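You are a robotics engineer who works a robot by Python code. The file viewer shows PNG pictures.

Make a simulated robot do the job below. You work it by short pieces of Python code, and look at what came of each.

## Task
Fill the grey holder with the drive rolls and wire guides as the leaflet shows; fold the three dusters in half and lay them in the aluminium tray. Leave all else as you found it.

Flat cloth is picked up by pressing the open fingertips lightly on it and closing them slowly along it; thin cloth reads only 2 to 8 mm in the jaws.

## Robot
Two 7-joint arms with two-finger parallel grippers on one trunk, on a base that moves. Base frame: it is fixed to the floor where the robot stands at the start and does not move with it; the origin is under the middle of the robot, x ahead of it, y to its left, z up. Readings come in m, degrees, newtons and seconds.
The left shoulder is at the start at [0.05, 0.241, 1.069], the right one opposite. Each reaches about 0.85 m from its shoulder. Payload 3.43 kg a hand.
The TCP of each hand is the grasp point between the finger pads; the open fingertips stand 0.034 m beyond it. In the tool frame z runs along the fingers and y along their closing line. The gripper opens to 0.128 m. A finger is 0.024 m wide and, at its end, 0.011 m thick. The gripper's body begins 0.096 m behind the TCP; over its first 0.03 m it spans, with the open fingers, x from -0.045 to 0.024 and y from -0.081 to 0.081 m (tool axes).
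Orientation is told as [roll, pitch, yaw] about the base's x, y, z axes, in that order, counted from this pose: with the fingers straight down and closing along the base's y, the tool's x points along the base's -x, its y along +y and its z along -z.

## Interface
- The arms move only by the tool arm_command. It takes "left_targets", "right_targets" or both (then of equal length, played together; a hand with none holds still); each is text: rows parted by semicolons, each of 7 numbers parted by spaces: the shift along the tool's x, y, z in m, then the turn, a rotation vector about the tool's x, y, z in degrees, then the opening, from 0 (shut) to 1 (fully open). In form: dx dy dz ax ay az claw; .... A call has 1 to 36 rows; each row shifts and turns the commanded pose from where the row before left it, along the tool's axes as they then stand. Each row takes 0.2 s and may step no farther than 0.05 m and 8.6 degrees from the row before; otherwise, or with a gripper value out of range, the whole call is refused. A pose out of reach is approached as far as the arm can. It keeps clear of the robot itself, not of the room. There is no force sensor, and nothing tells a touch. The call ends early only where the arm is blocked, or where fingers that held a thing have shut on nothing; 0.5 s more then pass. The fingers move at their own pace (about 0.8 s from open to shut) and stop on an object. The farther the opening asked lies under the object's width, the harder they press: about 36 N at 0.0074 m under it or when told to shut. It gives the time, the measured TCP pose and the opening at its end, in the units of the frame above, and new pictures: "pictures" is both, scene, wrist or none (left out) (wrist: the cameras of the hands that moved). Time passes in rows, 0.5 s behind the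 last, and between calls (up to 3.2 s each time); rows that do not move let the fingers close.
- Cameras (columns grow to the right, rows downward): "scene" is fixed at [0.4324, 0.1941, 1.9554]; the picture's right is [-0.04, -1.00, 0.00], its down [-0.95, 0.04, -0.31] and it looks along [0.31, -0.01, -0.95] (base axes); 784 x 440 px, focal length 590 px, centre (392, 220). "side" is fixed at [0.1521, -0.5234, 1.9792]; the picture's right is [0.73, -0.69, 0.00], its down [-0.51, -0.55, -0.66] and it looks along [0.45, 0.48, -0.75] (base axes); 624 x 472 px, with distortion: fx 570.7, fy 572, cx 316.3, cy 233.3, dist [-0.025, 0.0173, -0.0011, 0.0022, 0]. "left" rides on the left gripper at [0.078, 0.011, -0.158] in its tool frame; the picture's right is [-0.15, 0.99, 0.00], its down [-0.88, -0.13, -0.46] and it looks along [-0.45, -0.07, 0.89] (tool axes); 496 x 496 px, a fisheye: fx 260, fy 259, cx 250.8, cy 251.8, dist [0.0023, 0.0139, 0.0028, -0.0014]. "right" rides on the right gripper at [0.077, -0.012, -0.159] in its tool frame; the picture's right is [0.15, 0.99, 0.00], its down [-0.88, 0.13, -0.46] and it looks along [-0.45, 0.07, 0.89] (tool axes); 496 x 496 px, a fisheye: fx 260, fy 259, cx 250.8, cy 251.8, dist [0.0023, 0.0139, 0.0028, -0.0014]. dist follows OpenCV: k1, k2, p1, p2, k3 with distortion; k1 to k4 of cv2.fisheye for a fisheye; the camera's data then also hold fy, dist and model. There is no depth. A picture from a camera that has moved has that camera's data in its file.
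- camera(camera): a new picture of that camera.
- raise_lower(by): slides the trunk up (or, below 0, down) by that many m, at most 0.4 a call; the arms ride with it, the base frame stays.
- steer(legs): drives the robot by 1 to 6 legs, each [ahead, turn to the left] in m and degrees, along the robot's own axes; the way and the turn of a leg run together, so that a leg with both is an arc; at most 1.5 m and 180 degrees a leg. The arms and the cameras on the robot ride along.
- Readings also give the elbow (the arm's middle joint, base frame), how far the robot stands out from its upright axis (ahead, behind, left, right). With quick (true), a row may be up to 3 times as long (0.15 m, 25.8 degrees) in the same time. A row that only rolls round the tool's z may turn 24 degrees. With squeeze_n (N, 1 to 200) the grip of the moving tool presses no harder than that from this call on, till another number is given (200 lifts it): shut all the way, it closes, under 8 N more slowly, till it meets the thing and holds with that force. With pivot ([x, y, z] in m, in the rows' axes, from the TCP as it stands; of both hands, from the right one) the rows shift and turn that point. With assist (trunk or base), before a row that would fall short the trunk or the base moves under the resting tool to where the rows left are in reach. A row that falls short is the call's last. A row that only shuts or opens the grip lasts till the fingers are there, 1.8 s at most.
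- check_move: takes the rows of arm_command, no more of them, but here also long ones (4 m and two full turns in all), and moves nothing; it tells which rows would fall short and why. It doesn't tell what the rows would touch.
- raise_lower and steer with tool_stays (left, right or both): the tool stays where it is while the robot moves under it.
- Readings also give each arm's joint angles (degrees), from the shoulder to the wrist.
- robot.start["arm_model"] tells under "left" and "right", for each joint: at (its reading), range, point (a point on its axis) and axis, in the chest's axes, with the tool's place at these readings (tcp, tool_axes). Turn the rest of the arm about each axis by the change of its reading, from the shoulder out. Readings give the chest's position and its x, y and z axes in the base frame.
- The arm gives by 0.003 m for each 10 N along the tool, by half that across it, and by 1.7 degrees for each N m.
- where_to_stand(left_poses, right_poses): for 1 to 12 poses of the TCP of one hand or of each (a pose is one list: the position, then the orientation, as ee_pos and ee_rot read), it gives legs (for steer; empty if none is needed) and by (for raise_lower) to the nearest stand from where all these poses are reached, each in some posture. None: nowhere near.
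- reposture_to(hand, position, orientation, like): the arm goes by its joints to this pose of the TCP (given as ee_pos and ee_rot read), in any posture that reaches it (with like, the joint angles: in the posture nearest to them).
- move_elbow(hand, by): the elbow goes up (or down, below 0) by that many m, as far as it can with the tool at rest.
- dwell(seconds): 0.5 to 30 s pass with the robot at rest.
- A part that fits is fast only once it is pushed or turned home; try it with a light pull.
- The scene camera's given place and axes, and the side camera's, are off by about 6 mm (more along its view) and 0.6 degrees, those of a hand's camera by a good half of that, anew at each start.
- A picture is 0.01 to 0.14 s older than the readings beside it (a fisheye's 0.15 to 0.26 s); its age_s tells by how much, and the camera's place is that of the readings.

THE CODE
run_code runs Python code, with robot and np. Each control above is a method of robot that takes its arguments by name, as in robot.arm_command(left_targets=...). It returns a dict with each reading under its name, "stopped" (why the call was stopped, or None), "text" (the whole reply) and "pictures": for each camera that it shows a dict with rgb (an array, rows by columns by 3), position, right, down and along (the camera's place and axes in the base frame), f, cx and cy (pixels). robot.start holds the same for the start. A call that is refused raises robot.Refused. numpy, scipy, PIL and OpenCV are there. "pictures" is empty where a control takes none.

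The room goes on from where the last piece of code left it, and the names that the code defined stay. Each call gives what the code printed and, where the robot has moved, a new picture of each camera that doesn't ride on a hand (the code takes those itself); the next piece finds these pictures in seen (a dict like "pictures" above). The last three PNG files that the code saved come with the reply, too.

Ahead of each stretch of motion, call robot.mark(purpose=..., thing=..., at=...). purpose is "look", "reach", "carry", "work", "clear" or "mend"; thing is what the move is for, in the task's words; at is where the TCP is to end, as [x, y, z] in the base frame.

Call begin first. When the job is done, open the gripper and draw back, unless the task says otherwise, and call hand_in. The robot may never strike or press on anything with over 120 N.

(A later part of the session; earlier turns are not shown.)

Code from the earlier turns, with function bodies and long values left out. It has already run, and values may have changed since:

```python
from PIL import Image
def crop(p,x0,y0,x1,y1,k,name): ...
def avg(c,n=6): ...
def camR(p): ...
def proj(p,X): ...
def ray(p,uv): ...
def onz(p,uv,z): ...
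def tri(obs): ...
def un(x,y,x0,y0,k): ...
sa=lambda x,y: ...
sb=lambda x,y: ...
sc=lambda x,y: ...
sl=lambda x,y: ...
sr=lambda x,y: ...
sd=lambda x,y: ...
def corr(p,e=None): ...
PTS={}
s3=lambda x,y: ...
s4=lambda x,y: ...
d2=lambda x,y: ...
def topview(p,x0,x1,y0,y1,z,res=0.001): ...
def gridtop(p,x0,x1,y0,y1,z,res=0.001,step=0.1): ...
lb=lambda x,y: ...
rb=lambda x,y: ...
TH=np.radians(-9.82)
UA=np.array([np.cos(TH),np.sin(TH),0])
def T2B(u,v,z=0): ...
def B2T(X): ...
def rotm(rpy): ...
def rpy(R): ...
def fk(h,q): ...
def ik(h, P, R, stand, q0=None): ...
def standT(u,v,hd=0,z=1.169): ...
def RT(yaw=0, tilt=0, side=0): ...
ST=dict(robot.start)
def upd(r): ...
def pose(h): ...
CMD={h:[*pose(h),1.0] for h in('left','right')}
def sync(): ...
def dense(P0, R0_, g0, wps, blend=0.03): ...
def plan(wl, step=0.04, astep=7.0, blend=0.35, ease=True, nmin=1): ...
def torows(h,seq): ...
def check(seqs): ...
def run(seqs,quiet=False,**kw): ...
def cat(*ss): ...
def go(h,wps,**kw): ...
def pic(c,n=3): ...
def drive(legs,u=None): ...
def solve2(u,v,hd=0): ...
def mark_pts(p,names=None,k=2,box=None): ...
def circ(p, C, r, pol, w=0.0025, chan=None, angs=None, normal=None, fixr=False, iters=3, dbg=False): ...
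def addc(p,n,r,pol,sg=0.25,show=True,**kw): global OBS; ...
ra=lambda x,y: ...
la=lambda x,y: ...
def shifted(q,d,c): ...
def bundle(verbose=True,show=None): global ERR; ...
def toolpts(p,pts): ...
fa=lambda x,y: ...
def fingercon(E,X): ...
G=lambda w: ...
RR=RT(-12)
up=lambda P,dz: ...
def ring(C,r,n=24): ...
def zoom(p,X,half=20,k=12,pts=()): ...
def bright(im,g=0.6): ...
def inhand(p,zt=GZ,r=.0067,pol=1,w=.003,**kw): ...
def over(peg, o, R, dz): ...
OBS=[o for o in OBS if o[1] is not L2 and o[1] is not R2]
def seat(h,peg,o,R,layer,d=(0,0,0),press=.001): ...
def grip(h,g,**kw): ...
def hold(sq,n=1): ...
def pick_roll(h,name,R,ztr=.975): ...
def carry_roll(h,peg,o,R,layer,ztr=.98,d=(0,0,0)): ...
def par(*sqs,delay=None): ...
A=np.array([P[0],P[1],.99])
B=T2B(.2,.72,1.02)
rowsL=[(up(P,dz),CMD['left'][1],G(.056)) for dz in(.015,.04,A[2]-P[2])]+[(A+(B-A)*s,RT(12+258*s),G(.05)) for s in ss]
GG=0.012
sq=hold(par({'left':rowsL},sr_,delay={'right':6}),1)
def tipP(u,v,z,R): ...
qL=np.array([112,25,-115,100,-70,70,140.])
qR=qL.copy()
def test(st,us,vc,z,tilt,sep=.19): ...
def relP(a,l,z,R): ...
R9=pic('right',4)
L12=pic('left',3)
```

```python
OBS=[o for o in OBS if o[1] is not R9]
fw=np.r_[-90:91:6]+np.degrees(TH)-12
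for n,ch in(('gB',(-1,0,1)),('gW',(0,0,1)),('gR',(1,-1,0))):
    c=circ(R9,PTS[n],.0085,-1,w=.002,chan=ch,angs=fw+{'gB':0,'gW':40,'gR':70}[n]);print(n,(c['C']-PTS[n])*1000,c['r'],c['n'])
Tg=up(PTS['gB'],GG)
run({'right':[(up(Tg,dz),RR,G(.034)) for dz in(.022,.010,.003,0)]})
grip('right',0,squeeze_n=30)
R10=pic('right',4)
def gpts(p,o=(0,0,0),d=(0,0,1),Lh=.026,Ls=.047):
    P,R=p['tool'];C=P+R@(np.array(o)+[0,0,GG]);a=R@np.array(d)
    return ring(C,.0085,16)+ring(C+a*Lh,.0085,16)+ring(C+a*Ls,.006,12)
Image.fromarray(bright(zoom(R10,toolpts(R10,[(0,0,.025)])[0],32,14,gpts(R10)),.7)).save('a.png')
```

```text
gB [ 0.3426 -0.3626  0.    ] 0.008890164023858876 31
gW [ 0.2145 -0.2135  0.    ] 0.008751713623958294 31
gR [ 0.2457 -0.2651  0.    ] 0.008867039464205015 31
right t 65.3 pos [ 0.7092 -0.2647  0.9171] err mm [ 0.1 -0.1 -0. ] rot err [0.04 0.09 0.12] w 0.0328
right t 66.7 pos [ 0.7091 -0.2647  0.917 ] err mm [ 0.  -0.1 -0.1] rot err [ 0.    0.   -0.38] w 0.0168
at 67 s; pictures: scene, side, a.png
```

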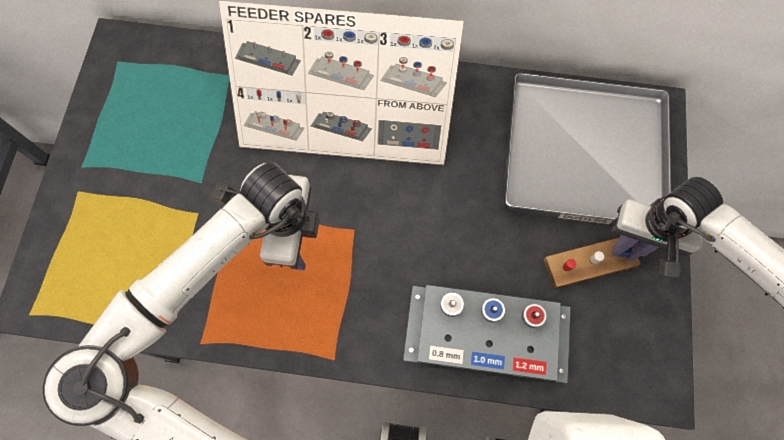

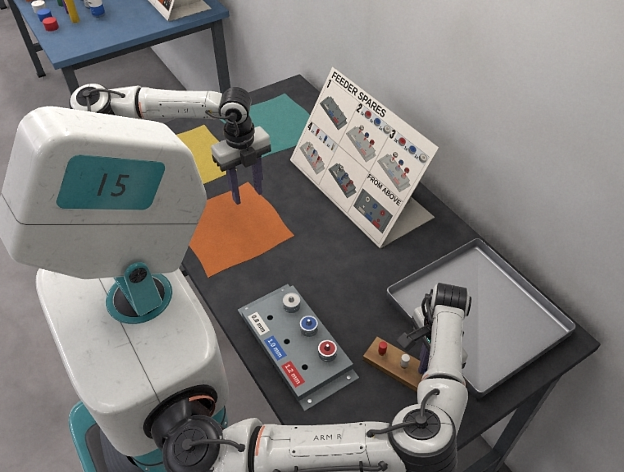

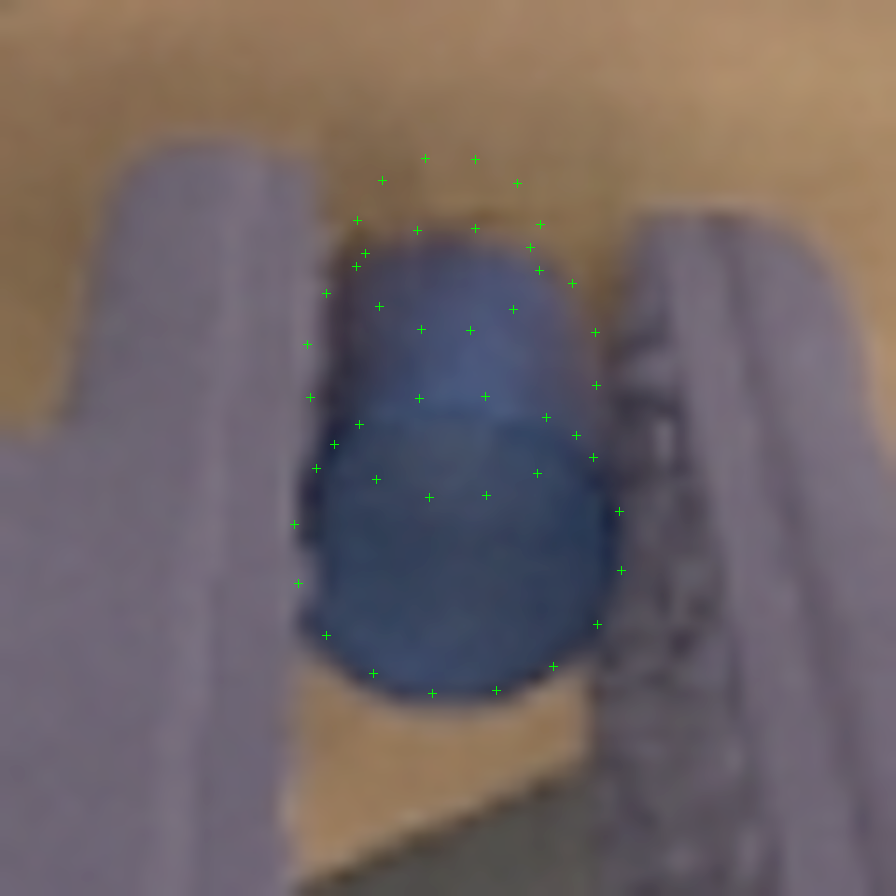

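```python
def carry_guide(hole,off=np.zeros(3),zh=.949,ztr=.998):
    P=CMD['right'][0].copy();H=PTS[hole]+off
    pre=[(up(P,dz),RR,0) for dz in(.004,.012,.025)]
    keep=CMD['right'];CMD['right']=list(pre[-1])
    s=plan({'right':[([P[0],P[1],ztr],None,0),([H[0],H[1],ztr],None,0),([H[0],H[1],zh],None,0)]},blend=.3)
    CMD['right']=keep
    return hold({'right':pre+s['right']},2)
sq=carry_guide('holeB');print(check(sq))
robot.mark(purpose='carry',thing='blue wire guide',at=up(PTS['holeB'],.038).tolist())
run(sq)
R11=pic('right',6);R11['stand']=1;D11=pic('side',6);S11=pic('scene',4)
a=bright(zoom(R11,toolpts(R11,[(0,0,.035)])[0],32,14,gpts(R11)+ring(PTS['holeB'],.0068,12)),.7)
b=bright(zoom(D11,toolpts(R11,[(0,0,.035)])[0],28,16,gpts(R11)+ring(PTS['holeB'],.0068,12)),.7)
Image.fromarray(np.hstack([a,b])).save('a.png')
Image.fromarray(mark_pts(R11,k=2)).save('b.png')
```

```text
every row is in reach
right t 70.2 pos [0.5502 0.0046 0.9486] err mm [ 0.6  0.6 -0.4] rot err [ 0.04  0.09 -0.38] w 0.0168
at 70 s; pictures: scene, side, a.png, b.png
```

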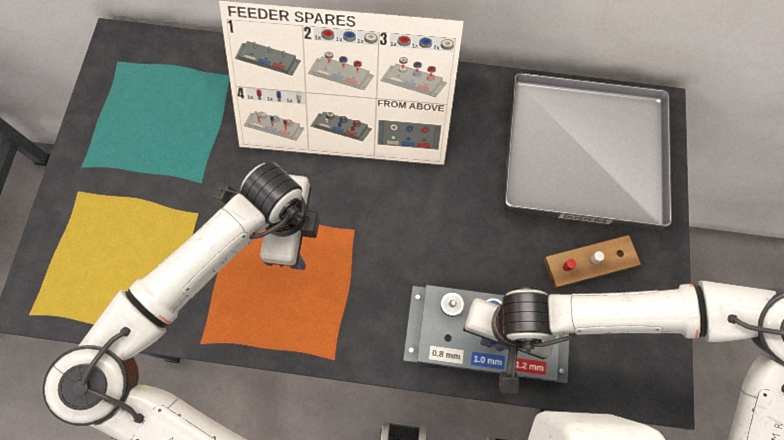

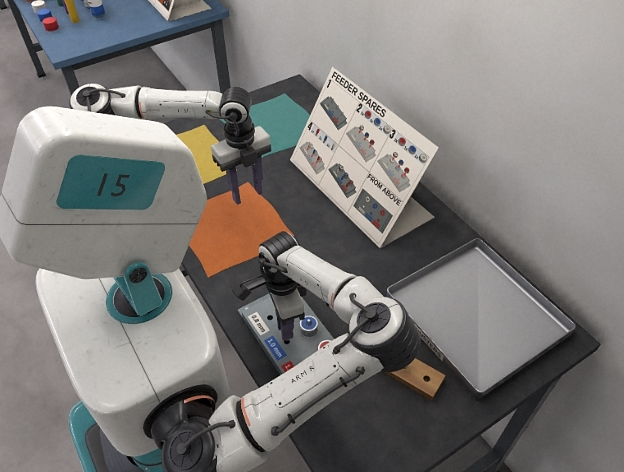

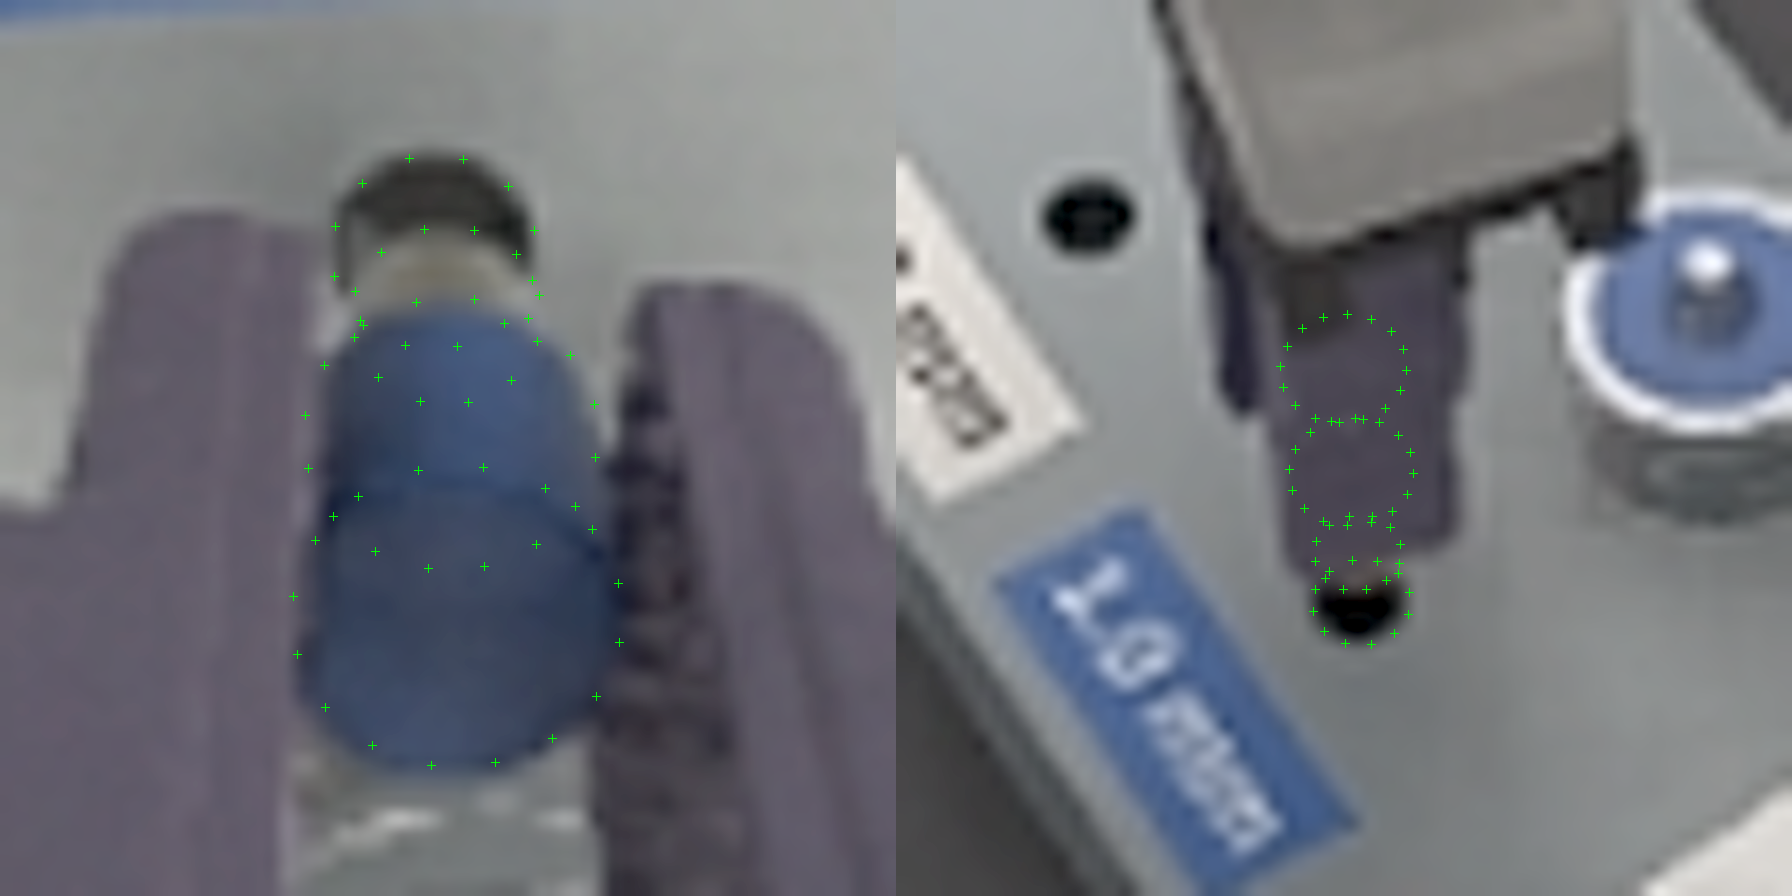

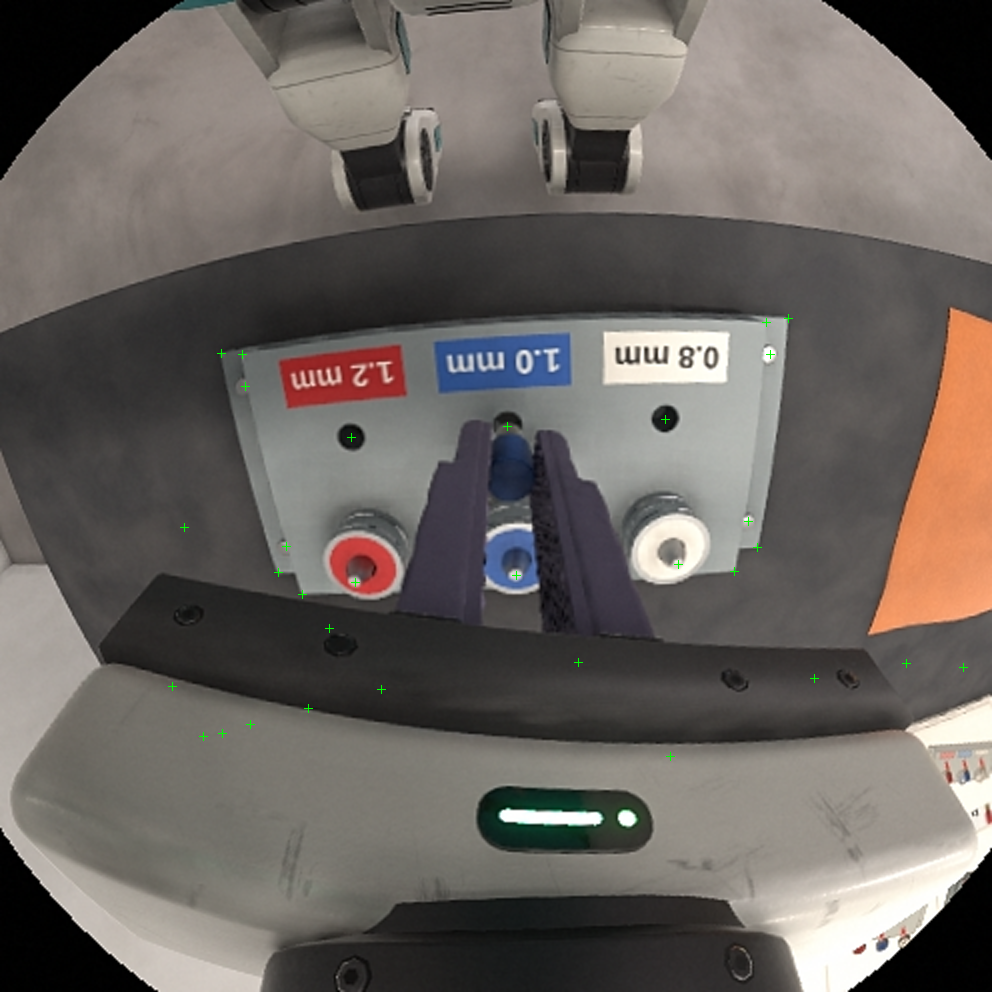

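```python
def insert_guide(hole,off,zf=.9150):
    sync();H=PTS[hole]+off
    at=lambda z:(np.array([H[0],H[1],z]),RR,0)
    run({'right':[at(z) for z in(.943,.939,.936,.933,.931)]})
    e=pose('right')[0][2]-.931
    if e>.0015: print('resistance',e);return False
    run({'right':[at(z) for z in(.925,.920,.917,zf,zf)]})
    return True
print(insert_guide('holeB',-.0003*UA))
R12=pic('right',4)
a=bright(zoom(R12,toolpts(R12,[(0,0,.025)])[0],32,14,gpts(R12)[:32]),.7)
Image.fromarray(a).save('a.png')
```

```text
right t 71.7 pos [0.5495 0.0035 0.9311] err mm [ 0.2 -0.6  0.1] rot err [0.07 0.19 0.12] w 0.0168
right t 72.9 pos [0.5493 0.0039 0.9169] err mm [ 0.  -0.2  1.9] rot err [-0.06  0.13  0.12] w 0.0168
True
at 73 s; pictures: scene, side, a.png
```

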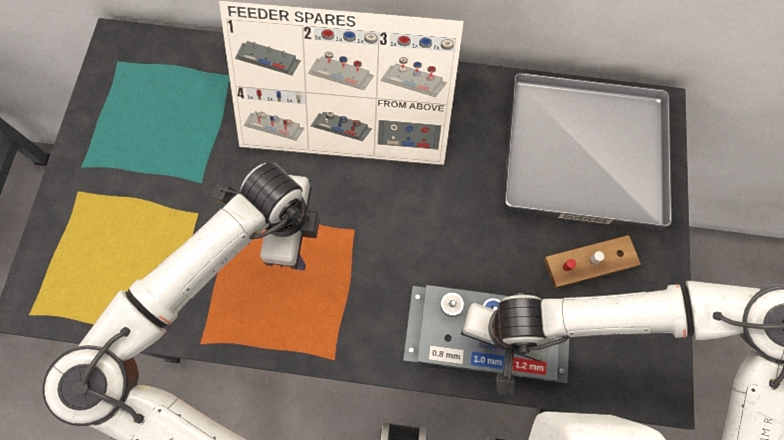

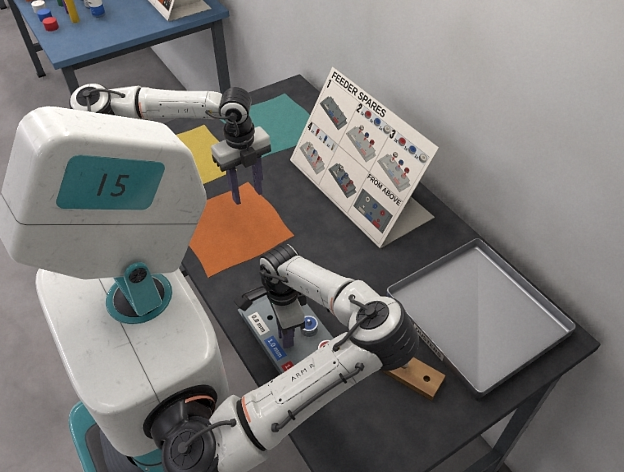

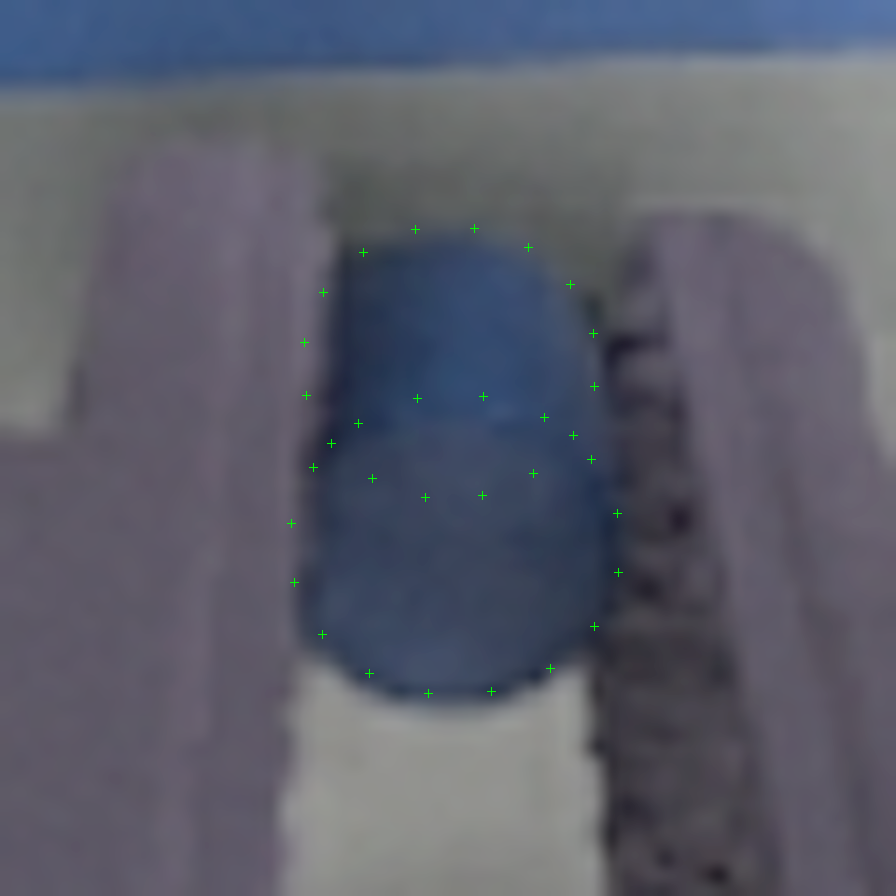

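```python
robot.mark(purpose='work',thing='blue wire guide',at=up(PTS['holeB'],.038).tolist())
H=CMD['right'][0].copy()
at=lambda z:(np.array([H[0],H[1],z]),RR,0)
run({'right':[at(z) for z in(.913,.911,.911)]})
R13=pic('right',4)
a=bright(zoom(R13,toolpts(R13,[(0,0,.025)])[0],32,14,gpts(R13)[:32]),.7)
Image.fromarray(a).save('a.png')
for p in(R11,R12,R13):
    print([((circ(p,PTS[n],.0068,1,w=.003)['C']-PTS[n])*1000).round(1) for n in('holeR','holeW')])
```

```text
right t 73.6 pos [0.5493 0.0041 0.9167] err mm [0.  0.  5.7] rot err [-0.09  0.04  0.12] w 0.0168
[array([-0.3, -0.3,  0. ]), array([-0.2,  0. ,  0. ])]
[array([-0.2,  0.1,  0. ]), array([-0., -0.,  0.])]
[array([-0.3,  0.1,  0. ]), array([-0.1,  0.1,  0. ])]
at 74 s; pictures: scene, side, a.png
```

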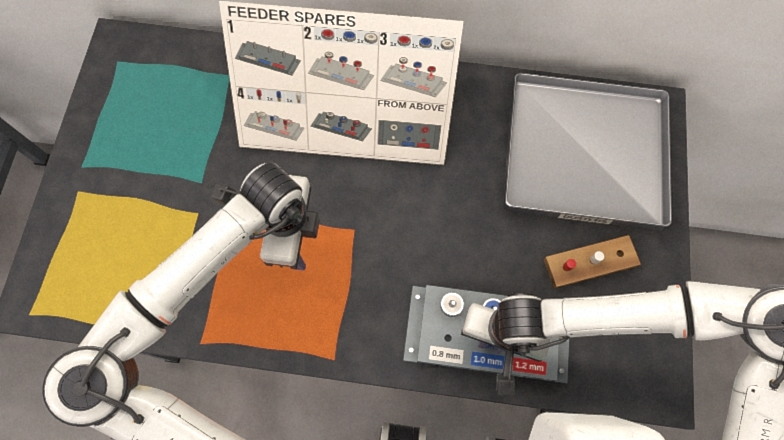

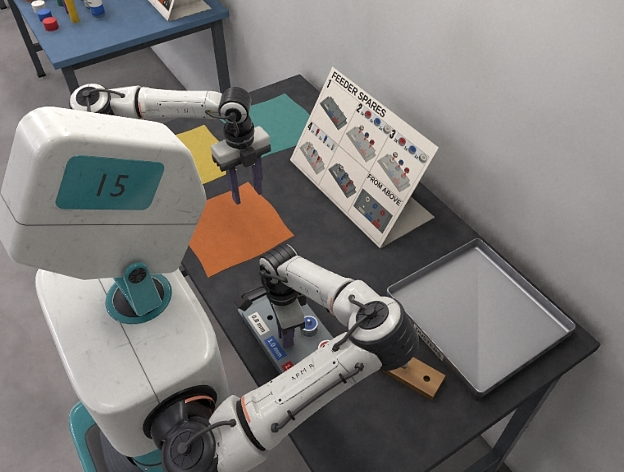

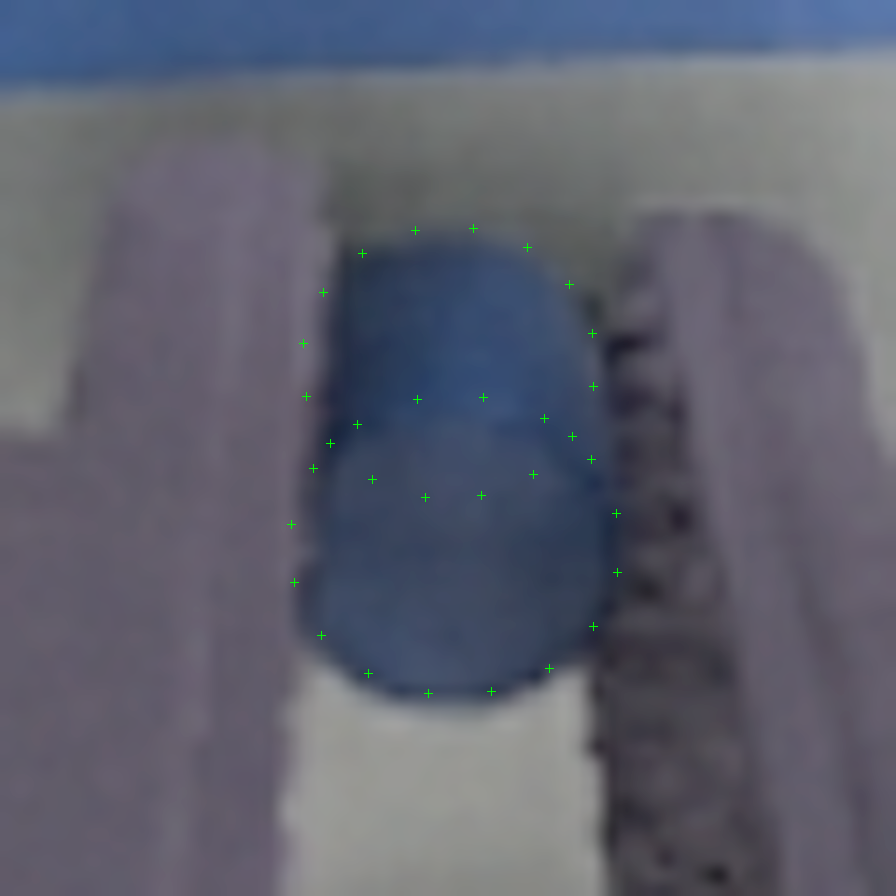

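```python
def release_and_pick(name,ztr=.975):
    P=CMD['right'][0];zs=pose('right')[0][2]
    robot.mark(purpose='clear',thing='wire guide',at=[P[0],P[1],ztr])
    run({'right':[(np.array([P[0],P[1],zs]),RR,0),(np.array([P[0],P[1],zs]),RR,G(.034))]})
    sync()
    if name is None: return
    P=CMD['right'][0];Tg=up(PTS[name],GG)+[.0002,-.0002,0];g=G(.034)
    robot.mark(purpose='reach',thing={'gW':'white','gR':'red'}[name]+' wire guide',at=Tg.tolist())
    sq=plan({'right':[([P[0],P[1],ztr],None,g),([Tg[0],Tg[1],ztr],RR,g),(up(Tg,.024),None,g)]},blend=.3)
    sq['right']+=[(up(Tg,dz),RR,g) for dz in(.012,.003,0)]
    run(sq);grip('right',0,squeeze_n=30)
release_and_pick('gW')
R14=pic('right',4);D14=pic('side',8)
a=bright(zoom(R14,toolpts(R14,[(0,0,.025)])[0],32,14,gpts(R14)[:32]),.7)
Hb=PTS['holeB']
b=bright(zoom(D14,up(Hb,.012),16,28,ring(Hb,.009,12)+ring(up(Hb,.027),.009,12)),.8)
Image.fromarray(np.hstack([a,b])).save('a.png')
Image.fromarray(mark_pts(R14,k=2)).save('b.png')
```

```text
right t 74.3 pos [0.5493 0.0042 0.9167] err mm [0.  0.1 0. ] rot err [-0.09  0.04  0.12] w 0.0335
right t 77.5 pos [ 0.6984 -0.2111  0.9172] err mm [ 0.6 -0.3  0.1] rot err [-0.13 -0.06  0.12] w 0.0335
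right t 78.7 pos [ 0.6983 -0.2112  0.9171] err mm [ 0.5 -0.4  0. ] rot err [-0.13 -0.06  0.12] w 0.0168
at 79 s; pictures: scene, side, a.png, b.png
```

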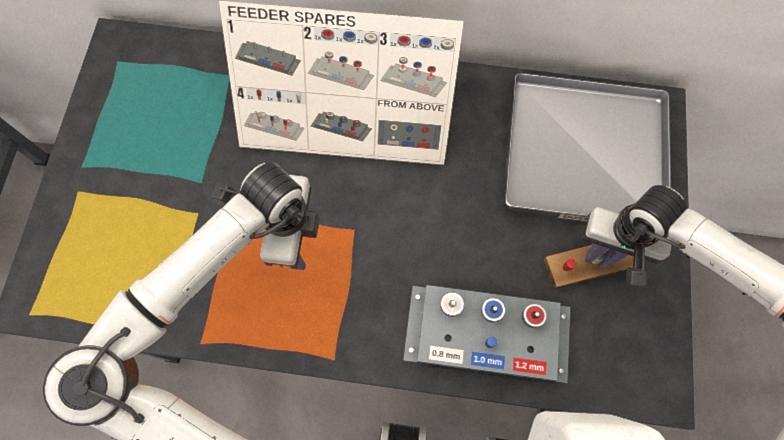

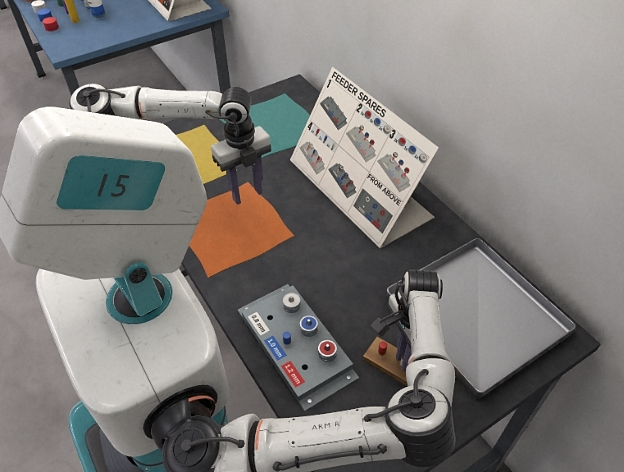

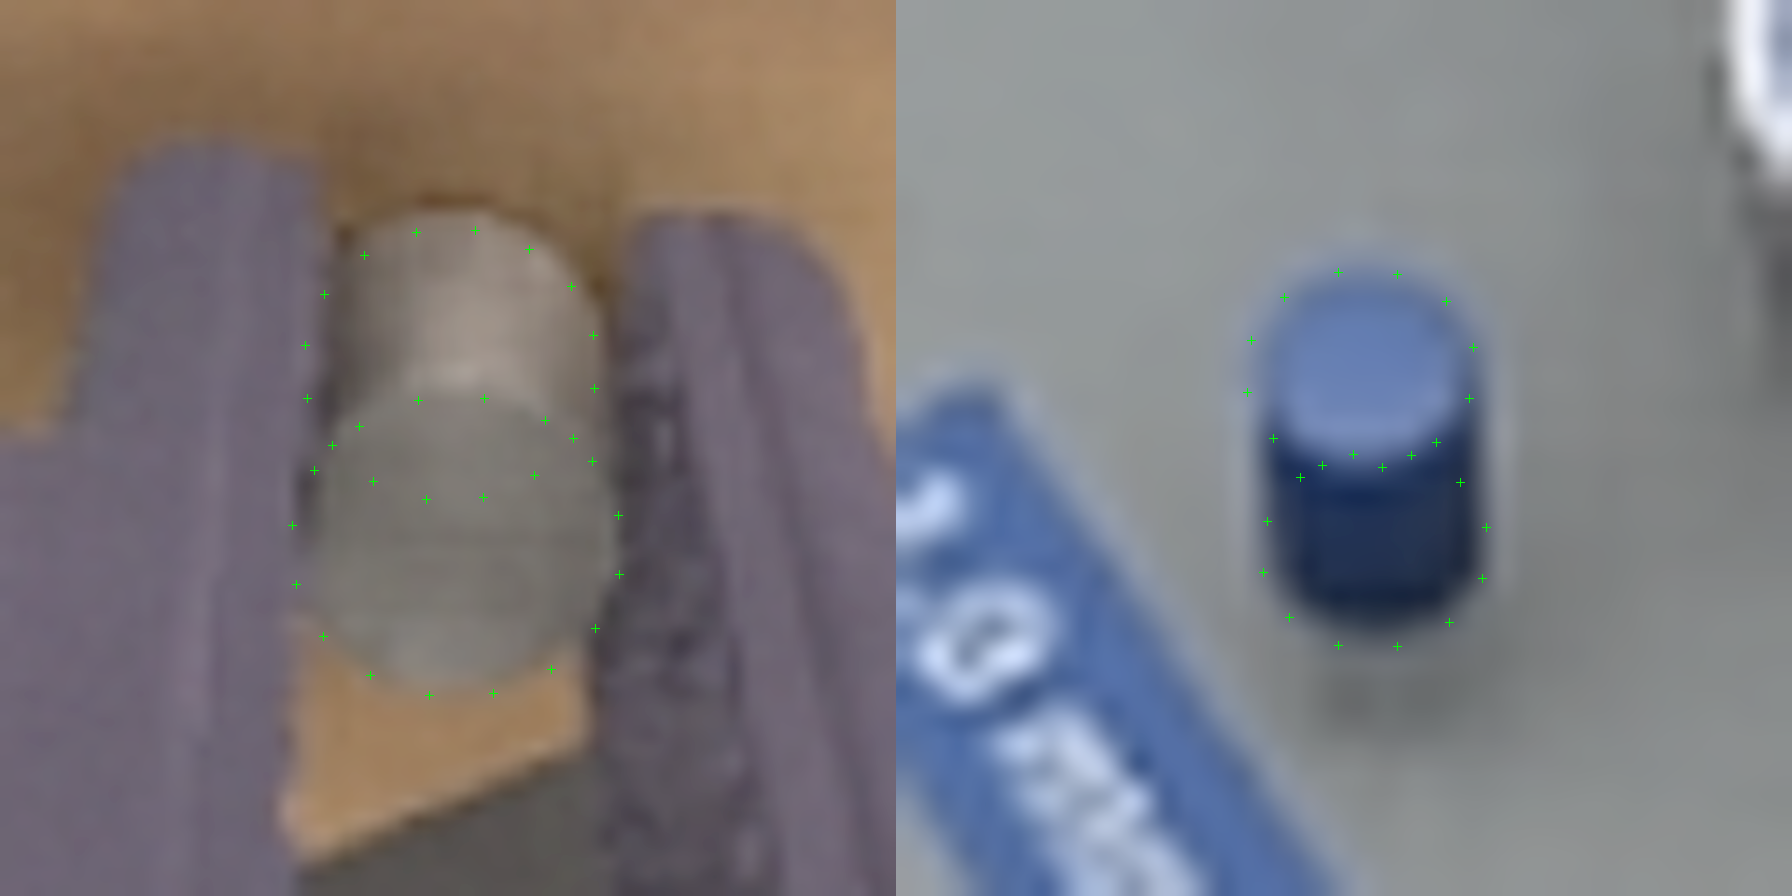

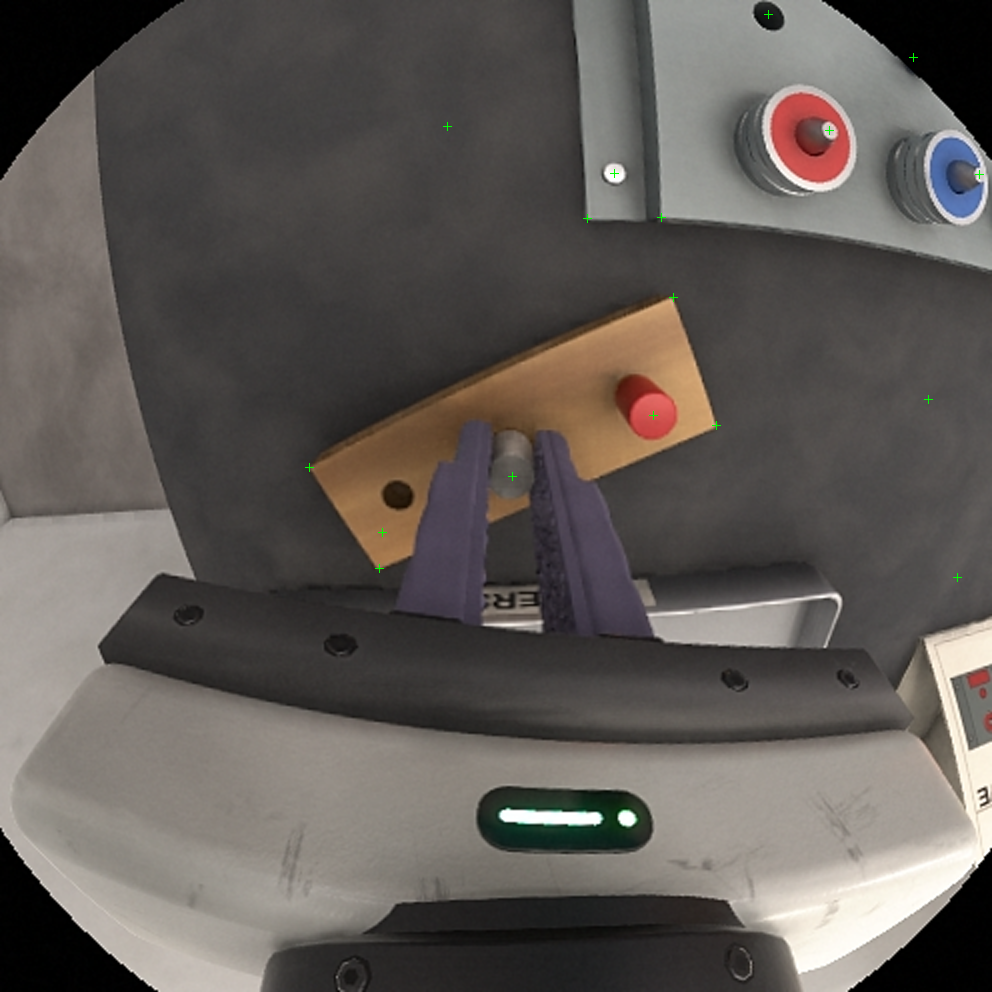

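```python
oG=np.array([.0007,0,0]);off=-RR@oG
sync()
robot.mark(purpose='carry',thing='white wire guide',at=up(PTS['holeW'],.038).tolist())
run(carry_guide('holeW',off,zh=.944))
R15=pic('right',6)
def gview(p,hole,o): return bright(zoom(p,toolpts(p,[(0,0,.035)])[0],32,14,gpts(p,o)+ring(PTS[hole],.0068,12)),.7)
Image.fromarray(np.hstack([gview(R11,'holeB',(-.0003,0,0)),gview(R15,'holeW',oG)])).save('a.png')
print(((circ(R15,PTS['holeR'],.0068,1,w=.003)['C']-PTS['holeR'])*1000).round(1))
```

```text
right t 82.2 pos [0.5638 0.0781 0.944 ] err mm [0.3 0.5 0. ] rot err [-0.09  0.04  0.12] w 0.0168
[-0.9  1.1  0. ]
at 82 s; pictures: scene, side, a.png
```

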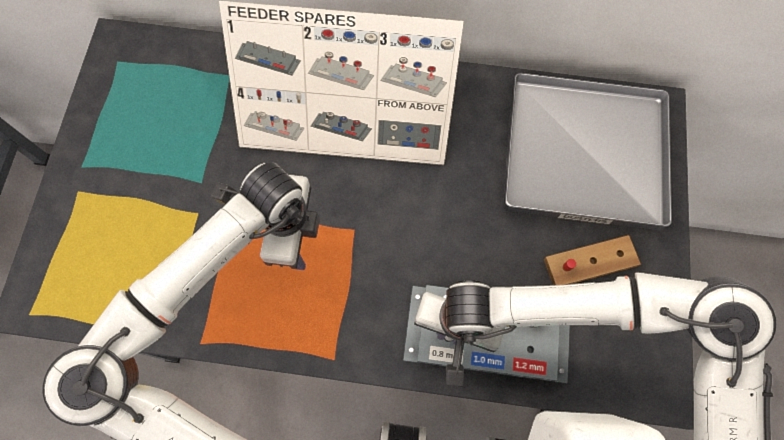

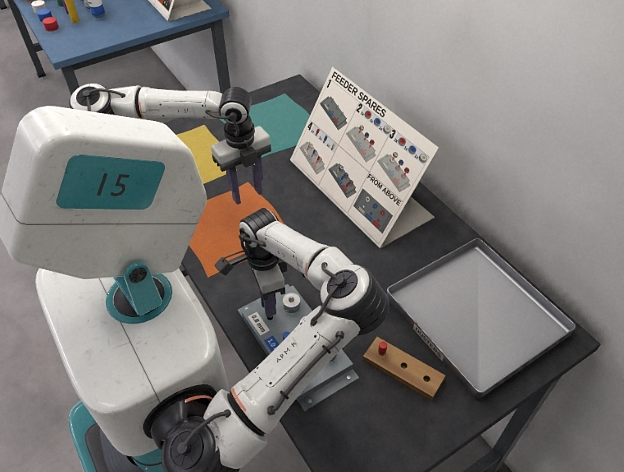

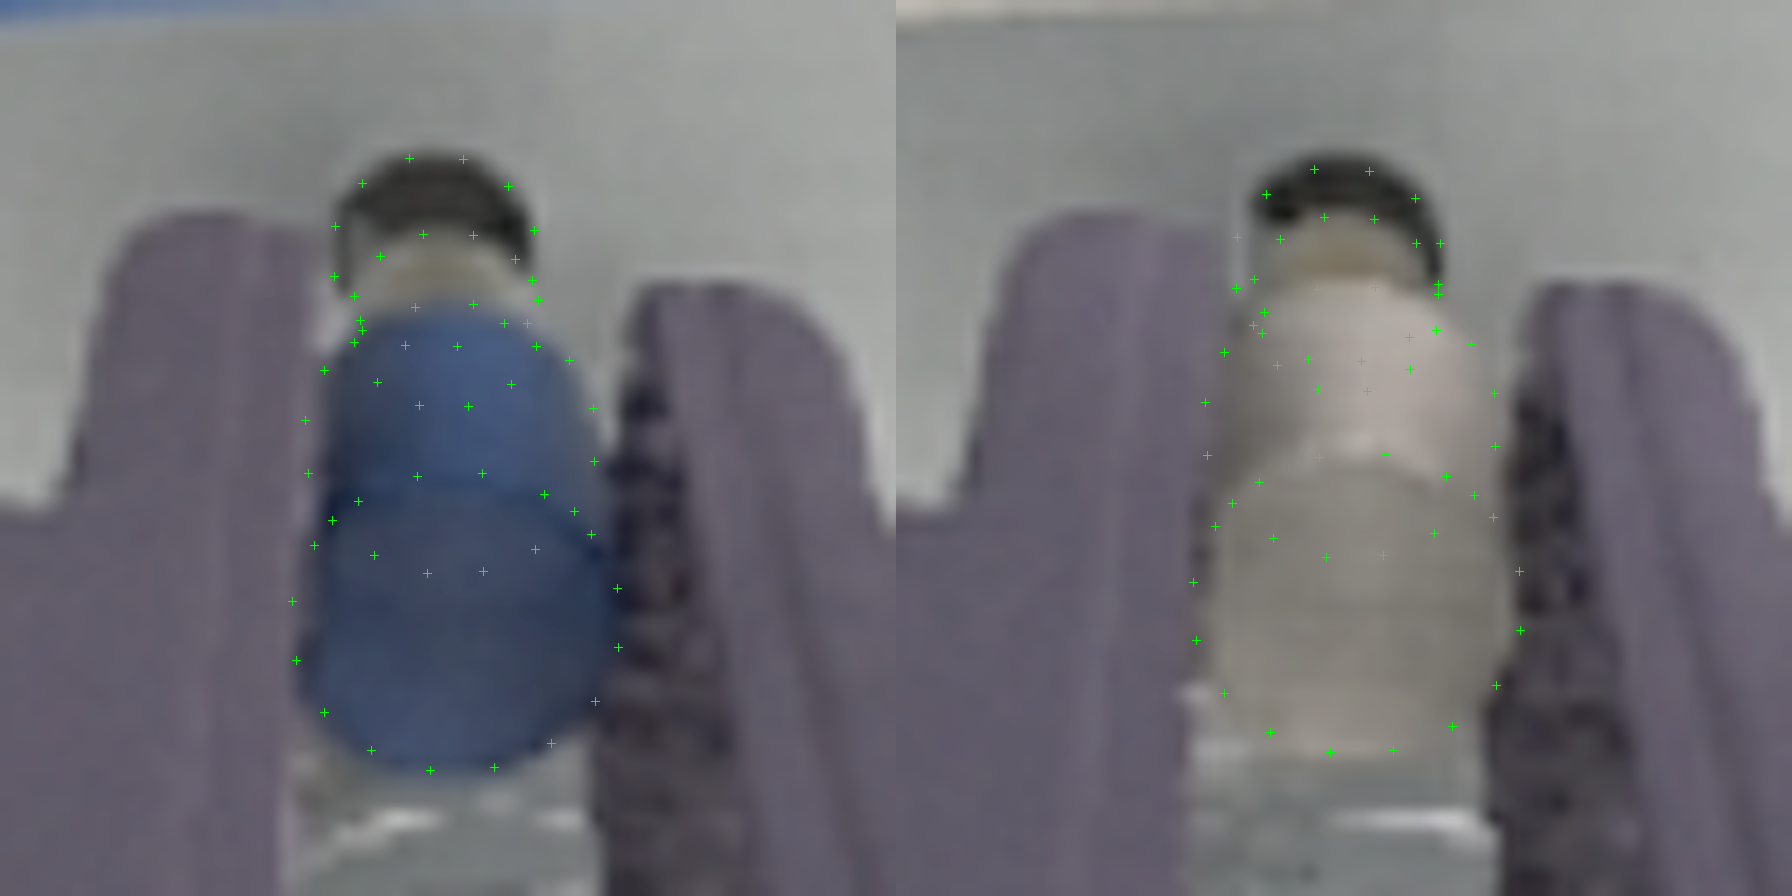

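```python
def insert_guide(hole,off,zf=.9125):
    sync();H=PTS[hole]+off
    at=lambda z:(np.array([H[0],H[1],z]),RR,0)
    run({'right':[at(z) for z in(.940,.937,.934,.931)]})
    e=pose('right')[0][2]-.931
    if e>.0015: print('resistance',e);return False
    run({'right':[at(z) for z in(.925,.920,.916,zf,zf)]})
    return True
ok=insert_guide('holeW',off);print(ok)
if ok and pose('right')[0][2]<.9178:
    release_and_pick('gR')
    R16=pic('right',4)
    Image.fromarray(bright(zoom(R16,toolpts(R16,[(0,0,.025)])[0],32,14,gpts(R16)[:32]),.7)).save('a.png')
```

```text
right t 83.5 pos [0.5637 0.0779 0.9313] err mm [0.2 0.3 0.3] rot err [-0.09  0.04  0.12] w 0.0168
right t 84.5 pos [0.5639 0.0771 0.9169] err mm [ 0.4 -0.5  4.4] rot err [-0.13 -0.06  0.12] w 0.0168
True
right t 85.2 pos [0.564  0.0772 0.9169] err mm [ 0.5 -0.4  0. ] rot err [-0.13 -0.06  0.12] w 0.0335
right t 88.3 pos [ 0.6847 -0.1582  0.9164] err mm [-1.2 -1.1 -0.5] rot err [ 0.17  0.15 -0.28] w 0.0335
right t 89.4 pos [ 0.6848 -0.1573  0.9163] err mm [-1.1 -0.2 -0.6] rot err [ 0.17  0.15 -0.38] w 0.0168
at 89 s; pictures: scene, side, a.png
```

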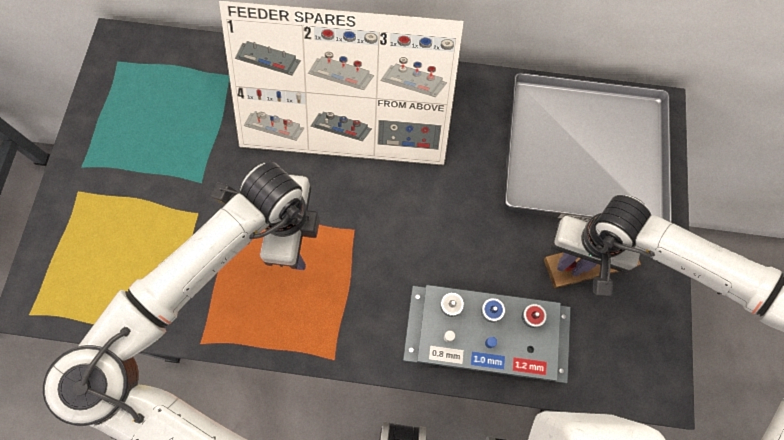

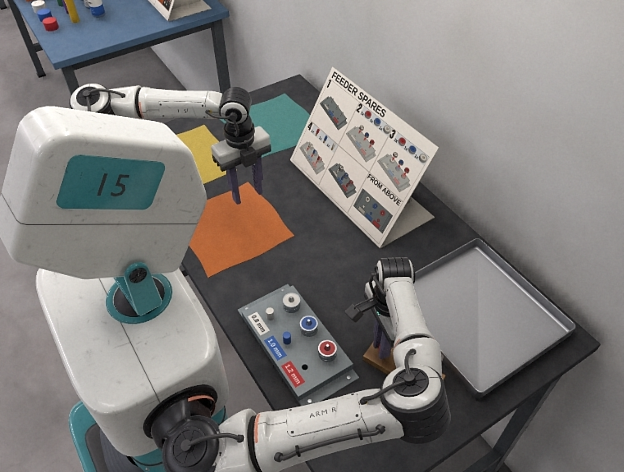

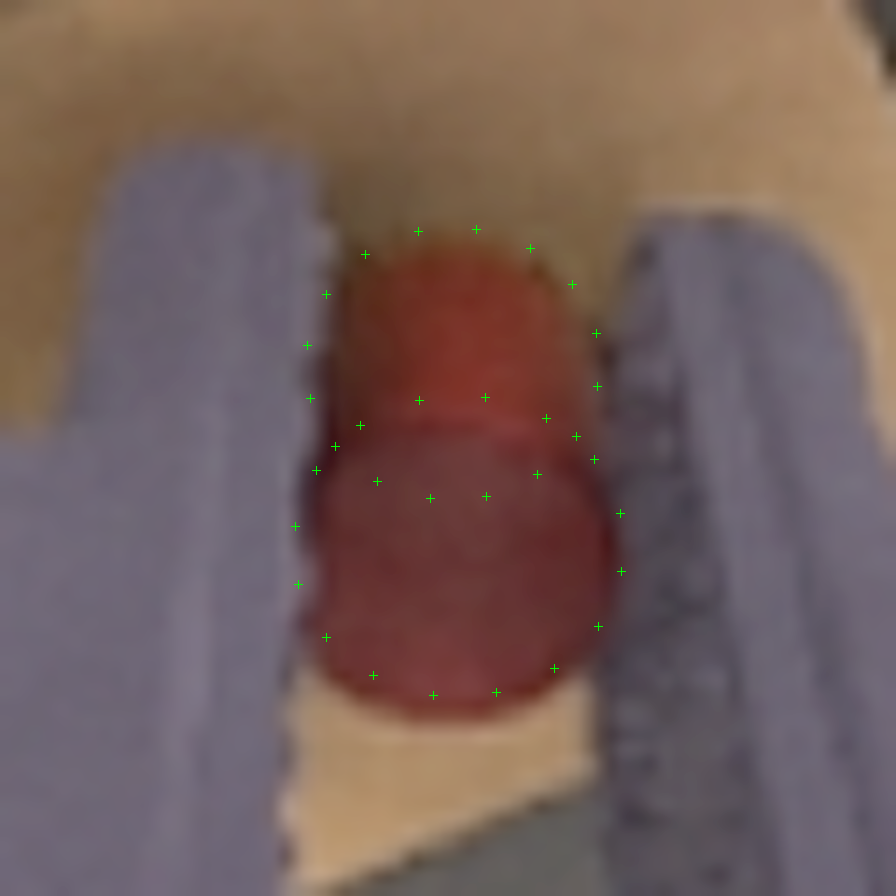

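```python
oG=np.array([-.0008,0,0]);off=-RR@oG
sync()
robot.mark(purpose='carry',thing='red wire guide',at=up(PTS['holeR'],.038).tolist())
sq=carry_guide('holeR',off,zh=.944);print(check(sq))
run(sq)
R17=pic('right',6)
Image.fromarray(np.hstack([gview(R11,'holeB',(-.0003,0,0)),gview(R17,'holeR',oG)])).save('a.png')
```

```text
every row is in reach
right t 92.4 pos [ 0.5353 -0.0708  0.9439] err mm [-0.3 -1.3 -0.1] rot err [0.17 0.15 0.22] w 0.0168
at 92 s; pictures: scene, side, a.png
```

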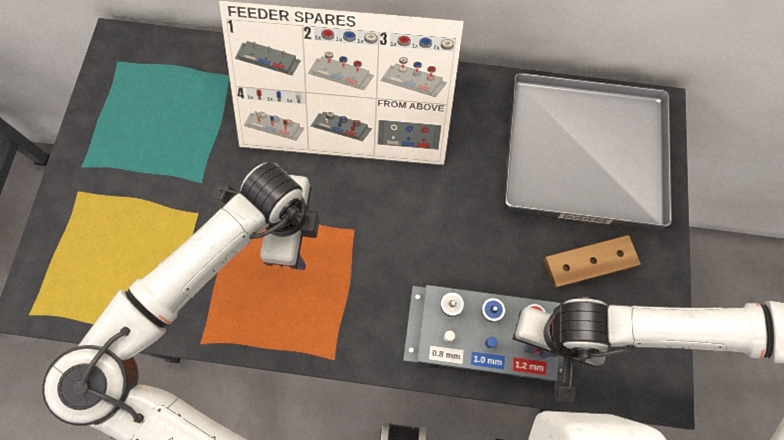

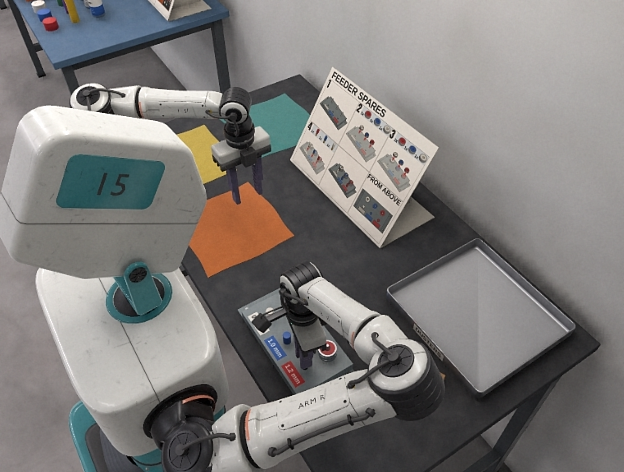

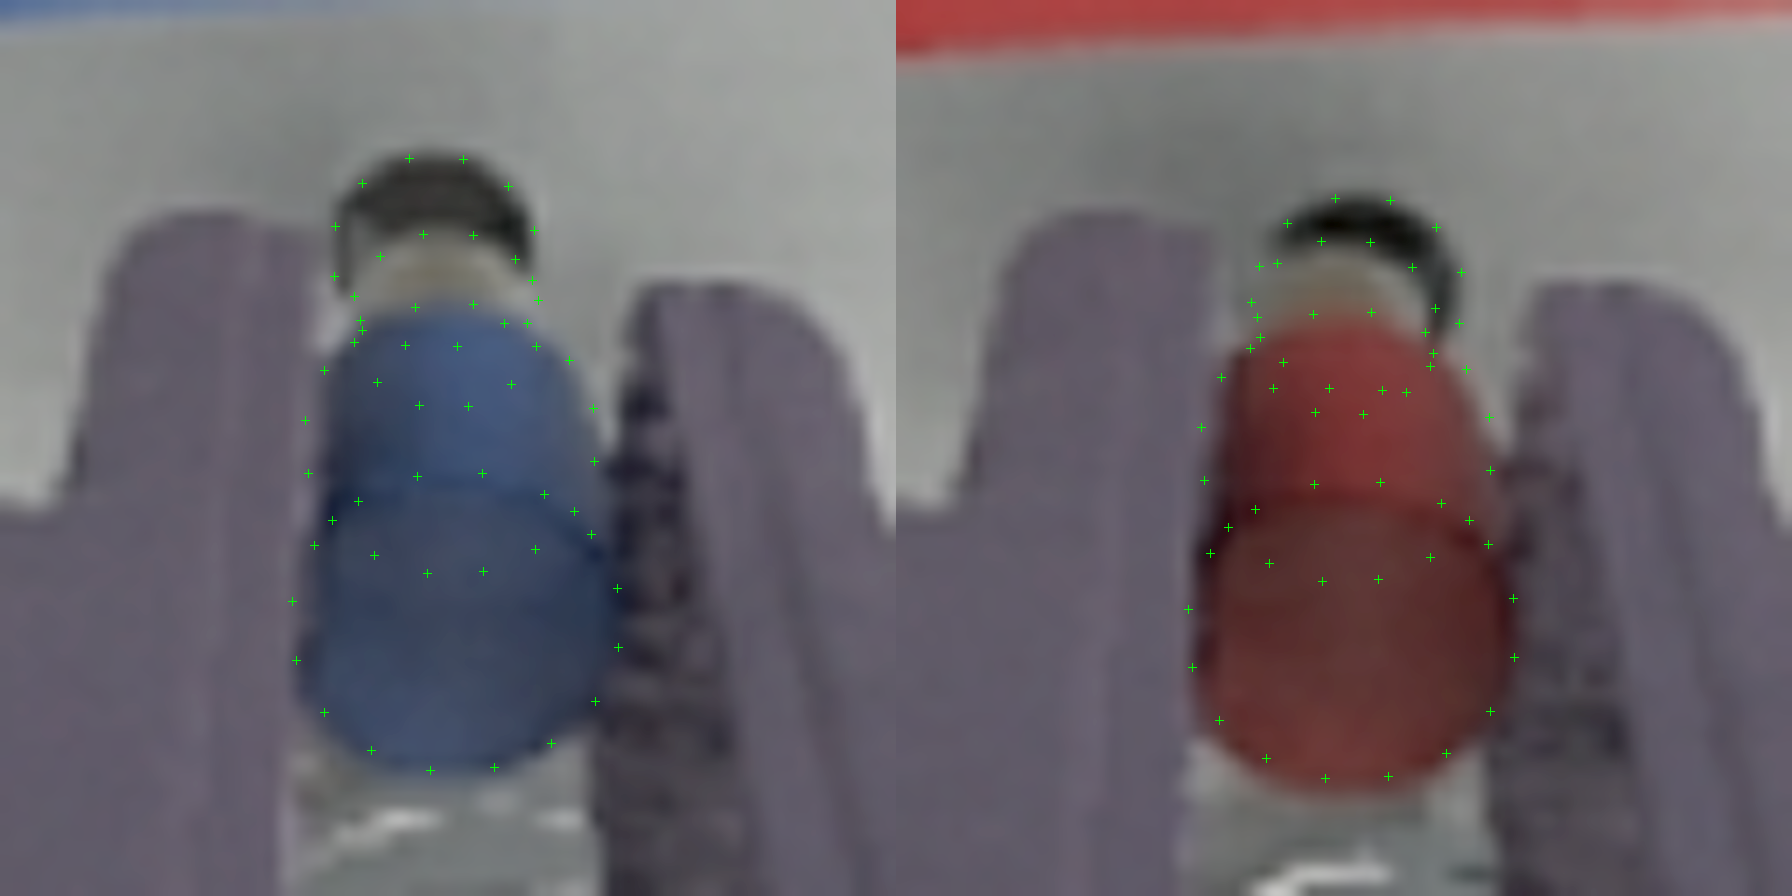

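```python
oG=np.array([-.0012,0,0]);off=-RR@oG
ok=insert_guide('holeR',off);print(ok)
R18=pic('right',4)
Image.fromarray(mark_pts(R18,k=3,box=(60,100,496,330))).save('a.png')
```

```text
right t 93.5 pos [ 0.5355 -0.0687  0.9309] err mm [ 0.3  0.7 -0.1] rot err [-0.13 -0.06 -0.18] w 0.0168
right t 94.6 pos [ 0.5355 -0.0688  0.9161] err mm [0.3 0.6 3.6] rot err [-0.26 -0.11 -0.28] w 0.0168
True
at 95 s; pictures: scene, side, a.png
```

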